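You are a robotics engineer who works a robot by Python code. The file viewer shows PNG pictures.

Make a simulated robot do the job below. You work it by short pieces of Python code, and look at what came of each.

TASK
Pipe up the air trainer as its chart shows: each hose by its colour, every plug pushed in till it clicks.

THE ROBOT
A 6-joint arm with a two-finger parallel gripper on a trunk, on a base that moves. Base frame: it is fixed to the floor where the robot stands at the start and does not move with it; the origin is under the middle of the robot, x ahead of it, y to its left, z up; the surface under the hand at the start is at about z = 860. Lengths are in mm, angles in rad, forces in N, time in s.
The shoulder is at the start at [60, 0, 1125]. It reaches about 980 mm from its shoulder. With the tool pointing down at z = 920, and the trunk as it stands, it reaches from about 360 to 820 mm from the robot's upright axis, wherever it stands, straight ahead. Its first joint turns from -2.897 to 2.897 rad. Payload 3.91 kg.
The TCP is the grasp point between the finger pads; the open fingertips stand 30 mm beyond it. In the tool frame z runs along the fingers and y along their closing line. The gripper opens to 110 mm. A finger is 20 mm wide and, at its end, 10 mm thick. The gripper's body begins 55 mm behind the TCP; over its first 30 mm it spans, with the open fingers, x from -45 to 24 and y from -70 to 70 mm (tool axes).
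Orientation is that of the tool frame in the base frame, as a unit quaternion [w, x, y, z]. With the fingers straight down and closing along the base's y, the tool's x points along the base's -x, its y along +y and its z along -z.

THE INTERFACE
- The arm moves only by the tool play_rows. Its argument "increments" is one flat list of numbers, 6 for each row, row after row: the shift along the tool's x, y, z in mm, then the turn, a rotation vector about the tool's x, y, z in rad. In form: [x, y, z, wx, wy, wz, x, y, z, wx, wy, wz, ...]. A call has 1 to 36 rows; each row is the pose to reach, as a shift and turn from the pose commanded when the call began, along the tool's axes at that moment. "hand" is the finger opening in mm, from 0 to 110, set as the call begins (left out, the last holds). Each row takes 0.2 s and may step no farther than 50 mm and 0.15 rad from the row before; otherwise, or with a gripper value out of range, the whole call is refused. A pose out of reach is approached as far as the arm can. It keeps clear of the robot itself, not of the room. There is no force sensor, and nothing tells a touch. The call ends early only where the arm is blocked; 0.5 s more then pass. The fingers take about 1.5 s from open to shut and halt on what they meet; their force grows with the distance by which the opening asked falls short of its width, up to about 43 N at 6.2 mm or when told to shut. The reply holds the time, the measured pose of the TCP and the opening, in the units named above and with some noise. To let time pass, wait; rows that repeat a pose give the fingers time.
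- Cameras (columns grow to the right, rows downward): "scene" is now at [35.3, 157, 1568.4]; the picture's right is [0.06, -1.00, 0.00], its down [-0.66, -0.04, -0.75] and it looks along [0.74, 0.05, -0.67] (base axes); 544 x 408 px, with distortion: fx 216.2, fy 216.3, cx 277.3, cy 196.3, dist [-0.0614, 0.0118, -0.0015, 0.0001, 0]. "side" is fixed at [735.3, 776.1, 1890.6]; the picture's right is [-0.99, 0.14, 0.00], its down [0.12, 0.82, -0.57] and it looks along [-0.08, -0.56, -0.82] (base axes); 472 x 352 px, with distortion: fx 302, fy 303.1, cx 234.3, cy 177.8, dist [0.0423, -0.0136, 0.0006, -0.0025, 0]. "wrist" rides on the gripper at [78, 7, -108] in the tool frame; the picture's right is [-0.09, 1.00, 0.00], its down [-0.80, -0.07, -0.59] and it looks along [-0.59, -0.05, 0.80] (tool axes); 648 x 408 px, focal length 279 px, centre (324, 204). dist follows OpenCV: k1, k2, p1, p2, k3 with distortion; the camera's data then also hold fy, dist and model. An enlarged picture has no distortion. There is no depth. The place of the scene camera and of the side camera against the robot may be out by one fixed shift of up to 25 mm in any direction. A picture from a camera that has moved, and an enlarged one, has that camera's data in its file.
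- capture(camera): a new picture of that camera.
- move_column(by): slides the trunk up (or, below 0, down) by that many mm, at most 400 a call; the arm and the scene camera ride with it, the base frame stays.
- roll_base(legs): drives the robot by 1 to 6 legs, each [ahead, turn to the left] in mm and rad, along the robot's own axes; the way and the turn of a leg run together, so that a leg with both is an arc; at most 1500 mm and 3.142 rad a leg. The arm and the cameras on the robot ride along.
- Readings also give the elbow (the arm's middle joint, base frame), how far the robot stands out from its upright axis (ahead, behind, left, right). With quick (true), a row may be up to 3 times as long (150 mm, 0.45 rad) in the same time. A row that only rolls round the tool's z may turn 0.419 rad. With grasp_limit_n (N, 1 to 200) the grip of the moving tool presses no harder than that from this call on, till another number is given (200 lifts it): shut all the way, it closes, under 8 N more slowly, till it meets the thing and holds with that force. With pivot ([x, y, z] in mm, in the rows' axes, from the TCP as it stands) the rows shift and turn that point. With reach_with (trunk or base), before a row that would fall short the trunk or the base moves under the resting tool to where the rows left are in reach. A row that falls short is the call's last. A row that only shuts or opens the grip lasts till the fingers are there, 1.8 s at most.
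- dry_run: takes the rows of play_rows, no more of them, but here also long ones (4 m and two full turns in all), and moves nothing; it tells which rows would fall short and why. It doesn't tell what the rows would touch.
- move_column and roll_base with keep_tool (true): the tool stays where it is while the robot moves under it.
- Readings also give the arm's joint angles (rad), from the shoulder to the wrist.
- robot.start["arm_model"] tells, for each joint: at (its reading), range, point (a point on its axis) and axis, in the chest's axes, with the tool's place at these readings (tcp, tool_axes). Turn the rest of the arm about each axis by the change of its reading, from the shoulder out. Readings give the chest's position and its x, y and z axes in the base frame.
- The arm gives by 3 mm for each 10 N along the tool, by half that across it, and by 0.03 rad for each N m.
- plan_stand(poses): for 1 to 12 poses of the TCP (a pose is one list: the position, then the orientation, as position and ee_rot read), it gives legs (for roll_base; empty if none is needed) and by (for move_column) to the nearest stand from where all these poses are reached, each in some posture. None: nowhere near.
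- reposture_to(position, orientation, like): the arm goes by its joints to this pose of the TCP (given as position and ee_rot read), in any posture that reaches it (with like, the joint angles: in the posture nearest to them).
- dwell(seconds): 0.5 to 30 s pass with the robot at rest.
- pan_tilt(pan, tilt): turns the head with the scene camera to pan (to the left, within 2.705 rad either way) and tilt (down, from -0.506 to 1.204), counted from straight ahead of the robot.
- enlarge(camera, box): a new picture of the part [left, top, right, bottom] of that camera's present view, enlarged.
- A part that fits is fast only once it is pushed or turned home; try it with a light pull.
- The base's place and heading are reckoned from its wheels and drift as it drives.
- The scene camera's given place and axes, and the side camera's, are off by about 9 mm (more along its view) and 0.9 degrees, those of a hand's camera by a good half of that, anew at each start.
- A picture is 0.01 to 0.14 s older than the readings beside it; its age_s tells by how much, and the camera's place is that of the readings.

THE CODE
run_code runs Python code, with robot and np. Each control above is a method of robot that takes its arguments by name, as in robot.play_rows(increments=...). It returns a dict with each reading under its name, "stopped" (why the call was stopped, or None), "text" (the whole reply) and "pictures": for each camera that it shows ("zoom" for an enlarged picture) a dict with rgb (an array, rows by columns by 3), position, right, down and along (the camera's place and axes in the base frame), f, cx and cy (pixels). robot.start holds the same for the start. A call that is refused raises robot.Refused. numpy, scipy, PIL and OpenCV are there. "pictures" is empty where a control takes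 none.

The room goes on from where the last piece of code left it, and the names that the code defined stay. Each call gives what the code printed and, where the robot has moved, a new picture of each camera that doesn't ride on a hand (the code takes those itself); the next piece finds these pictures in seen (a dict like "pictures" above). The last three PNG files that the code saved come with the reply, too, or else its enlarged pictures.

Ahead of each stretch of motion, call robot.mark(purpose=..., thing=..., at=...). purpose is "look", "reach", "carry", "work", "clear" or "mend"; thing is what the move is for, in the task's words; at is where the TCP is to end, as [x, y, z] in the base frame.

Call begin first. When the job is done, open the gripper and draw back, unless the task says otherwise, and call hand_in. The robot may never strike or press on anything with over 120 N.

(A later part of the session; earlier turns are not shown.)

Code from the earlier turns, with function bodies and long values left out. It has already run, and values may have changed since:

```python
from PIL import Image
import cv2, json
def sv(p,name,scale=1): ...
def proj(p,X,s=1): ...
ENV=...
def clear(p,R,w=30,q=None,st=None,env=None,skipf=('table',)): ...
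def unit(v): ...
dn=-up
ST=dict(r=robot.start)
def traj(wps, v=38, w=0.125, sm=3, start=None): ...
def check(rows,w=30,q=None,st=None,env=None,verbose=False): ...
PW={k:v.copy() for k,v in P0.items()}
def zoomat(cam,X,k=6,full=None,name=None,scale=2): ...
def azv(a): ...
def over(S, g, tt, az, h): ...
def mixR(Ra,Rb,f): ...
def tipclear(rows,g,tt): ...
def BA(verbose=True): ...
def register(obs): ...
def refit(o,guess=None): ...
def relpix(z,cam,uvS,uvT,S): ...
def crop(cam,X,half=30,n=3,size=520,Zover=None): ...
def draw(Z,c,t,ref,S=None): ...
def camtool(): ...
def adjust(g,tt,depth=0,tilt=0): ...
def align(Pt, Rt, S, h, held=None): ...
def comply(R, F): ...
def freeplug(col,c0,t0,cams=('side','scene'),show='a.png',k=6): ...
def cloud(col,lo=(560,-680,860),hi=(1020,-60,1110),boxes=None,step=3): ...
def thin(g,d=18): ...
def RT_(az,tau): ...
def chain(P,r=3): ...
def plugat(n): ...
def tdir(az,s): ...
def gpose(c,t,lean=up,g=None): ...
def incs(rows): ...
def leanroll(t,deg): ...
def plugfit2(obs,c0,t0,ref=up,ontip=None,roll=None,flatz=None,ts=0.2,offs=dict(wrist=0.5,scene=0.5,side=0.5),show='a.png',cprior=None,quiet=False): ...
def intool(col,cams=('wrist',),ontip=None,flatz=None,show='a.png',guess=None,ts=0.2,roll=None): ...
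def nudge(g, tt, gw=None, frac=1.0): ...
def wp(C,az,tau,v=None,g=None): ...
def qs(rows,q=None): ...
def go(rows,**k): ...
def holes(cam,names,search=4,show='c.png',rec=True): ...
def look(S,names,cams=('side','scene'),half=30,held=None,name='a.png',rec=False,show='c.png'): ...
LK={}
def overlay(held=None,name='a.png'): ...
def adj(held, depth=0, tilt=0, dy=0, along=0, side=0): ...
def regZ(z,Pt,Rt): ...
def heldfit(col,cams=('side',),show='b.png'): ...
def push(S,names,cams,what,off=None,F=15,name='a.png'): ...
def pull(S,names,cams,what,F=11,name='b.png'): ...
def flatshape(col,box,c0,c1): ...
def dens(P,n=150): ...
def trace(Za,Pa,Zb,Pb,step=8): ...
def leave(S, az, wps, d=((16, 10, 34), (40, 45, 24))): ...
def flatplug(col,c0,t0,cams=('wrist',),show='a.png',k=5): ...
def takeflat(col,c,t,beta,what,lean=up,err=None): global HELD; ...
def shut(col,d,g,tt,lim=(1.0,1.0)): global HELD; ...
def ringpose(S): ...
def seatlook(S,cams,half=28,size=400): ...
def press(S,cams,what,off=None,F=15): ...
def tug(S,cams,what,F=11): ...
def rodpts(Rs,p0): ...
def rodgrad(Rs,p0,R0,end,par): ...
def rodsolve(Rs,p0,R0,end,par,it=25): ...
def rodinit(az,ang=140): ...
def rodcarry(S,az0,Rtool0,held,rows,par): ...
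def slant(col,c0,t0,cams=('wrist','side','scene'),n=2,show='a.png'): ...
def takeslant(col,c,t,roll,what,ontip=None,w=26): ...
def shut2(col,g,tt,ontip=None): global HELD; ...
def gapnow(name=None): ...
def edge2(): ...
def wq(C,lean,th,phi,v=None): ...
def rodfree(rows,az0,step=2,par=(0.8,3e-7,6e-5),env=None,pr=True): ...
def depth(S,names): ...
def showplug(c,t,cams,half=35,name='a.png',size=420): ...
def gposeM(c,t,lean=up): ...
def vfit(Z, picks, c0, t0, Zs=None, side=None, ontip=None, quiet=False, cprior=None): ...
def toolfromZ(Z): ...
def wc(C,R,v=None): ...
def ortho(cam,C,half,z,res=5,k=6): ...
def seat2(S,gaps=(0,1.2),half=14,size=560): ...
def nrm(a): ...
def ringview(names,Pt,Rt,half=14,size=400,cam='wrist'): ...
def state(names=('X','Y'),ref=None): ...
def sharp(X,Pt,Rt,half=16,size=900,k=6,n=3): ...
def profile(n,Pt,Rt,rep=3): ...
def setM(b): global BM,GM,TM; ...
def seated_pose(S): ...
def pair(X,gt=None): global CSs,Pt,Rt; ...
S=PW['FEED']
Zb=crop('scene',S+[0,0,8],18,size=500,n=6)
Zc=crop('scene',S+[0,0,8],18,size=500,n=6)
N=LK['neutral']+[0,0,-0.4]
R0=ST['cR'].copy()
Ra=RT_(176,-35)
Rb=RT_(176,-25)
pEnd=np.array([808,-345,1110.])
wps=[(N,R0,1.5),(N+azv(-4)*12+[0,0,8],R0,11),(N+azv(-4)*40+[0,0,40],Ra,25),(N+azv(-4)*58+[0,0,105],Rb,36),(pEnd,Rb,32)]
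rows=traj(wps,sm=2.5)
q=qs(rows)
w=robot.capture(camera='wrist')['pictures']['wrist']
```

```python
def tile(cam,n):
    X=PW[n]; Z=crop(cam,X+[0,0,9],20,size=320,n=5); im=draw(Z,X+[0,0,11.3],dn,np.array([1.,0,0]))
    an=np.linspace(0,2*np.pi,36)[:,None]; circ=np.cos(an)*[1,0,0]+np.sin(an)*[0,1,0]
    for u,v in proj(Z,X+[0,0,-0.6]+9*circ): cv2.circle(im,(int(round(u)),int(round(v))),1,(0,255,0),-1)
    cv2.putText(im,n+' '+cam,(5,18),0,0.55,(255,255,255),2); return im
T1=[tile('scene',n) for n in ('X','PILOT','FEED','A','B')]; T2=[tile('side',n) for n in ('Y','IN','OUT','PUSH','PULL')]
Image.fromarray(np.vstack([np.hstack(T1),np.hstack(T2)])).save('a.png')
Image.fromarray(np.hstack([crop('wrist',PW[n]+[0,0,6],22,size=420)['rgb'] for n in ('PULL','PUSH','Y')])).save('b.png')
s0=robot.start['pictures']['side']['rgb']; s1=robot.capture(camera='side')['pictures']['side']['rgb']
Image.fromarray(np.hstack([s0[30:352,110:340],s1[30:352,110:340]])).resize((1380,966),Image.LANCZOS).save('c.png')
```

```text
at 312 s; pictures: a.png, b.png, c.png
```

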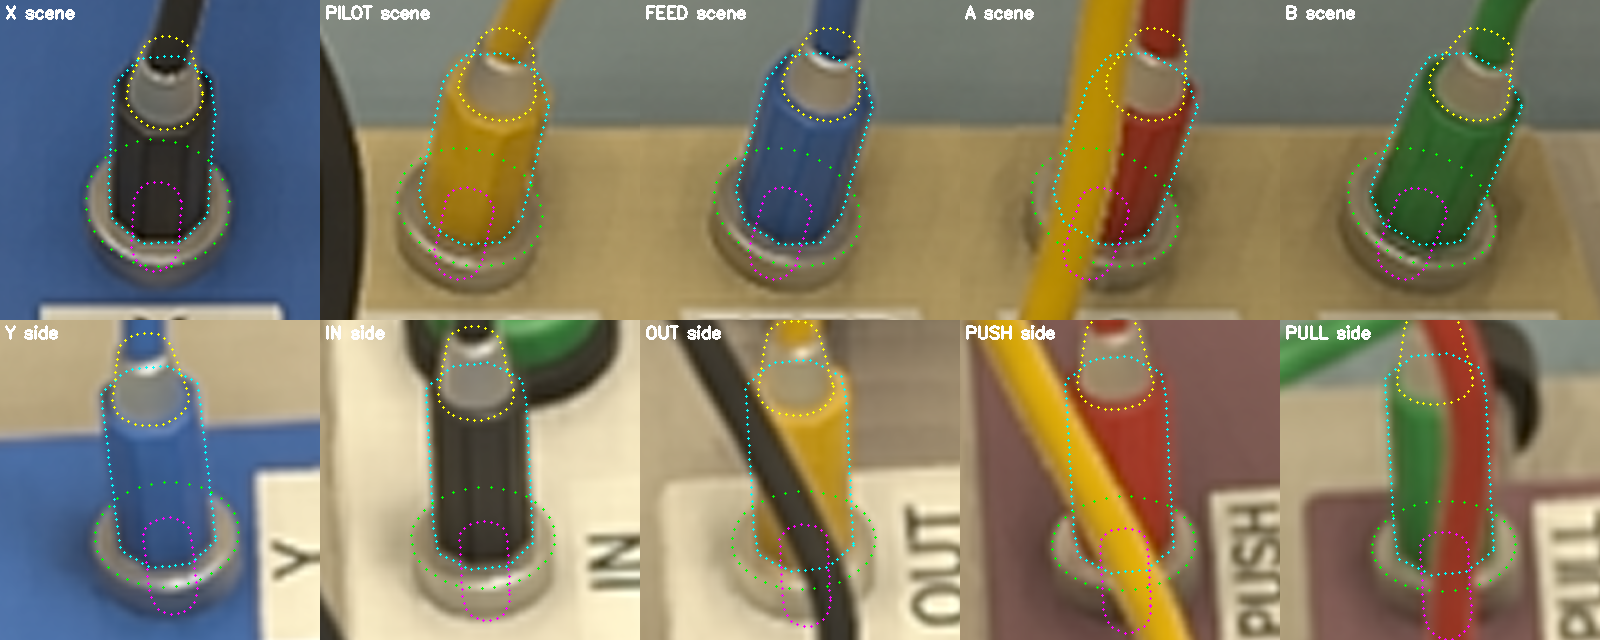

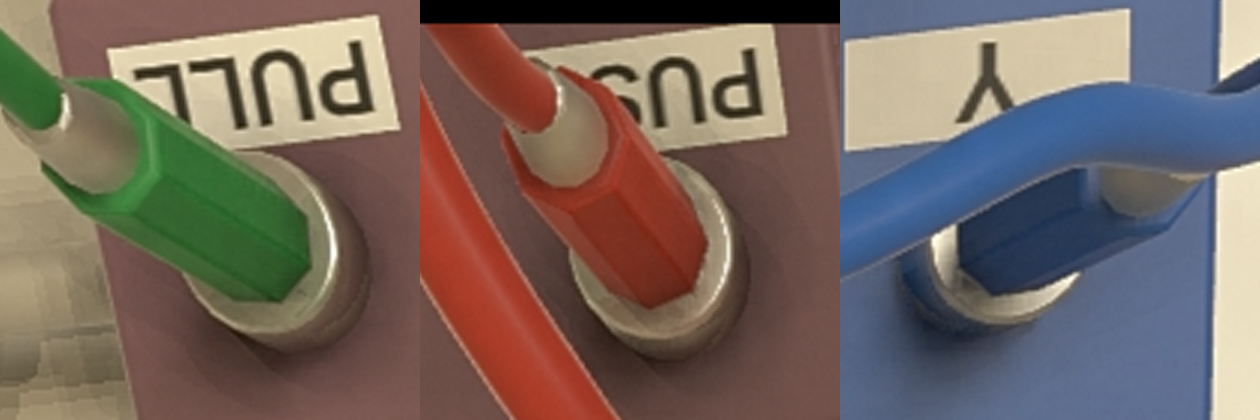

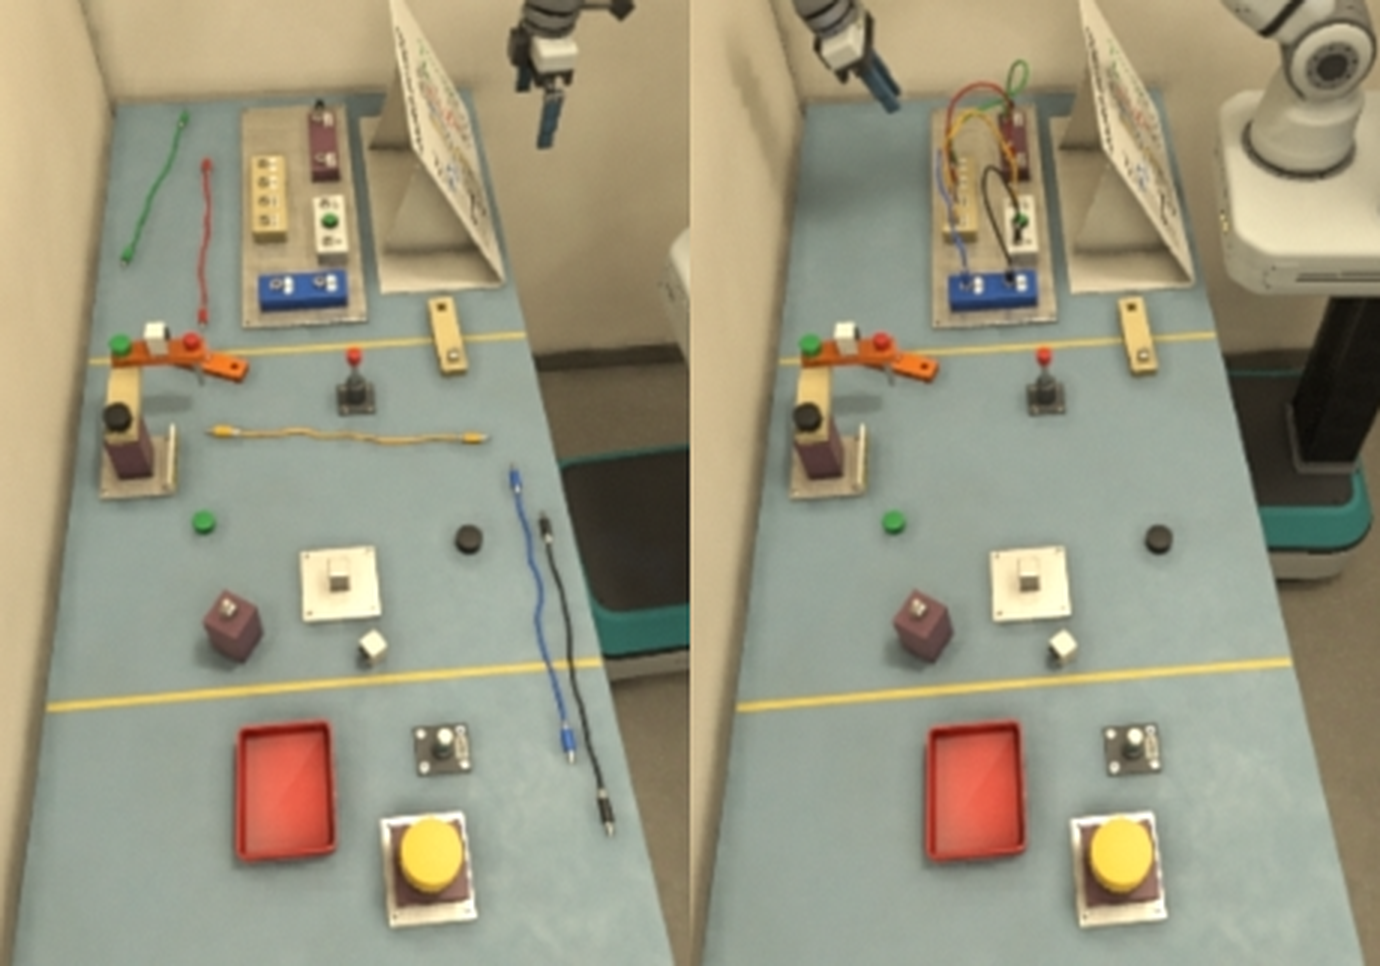

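Request:
hand_in()

```text
Handed in.
```

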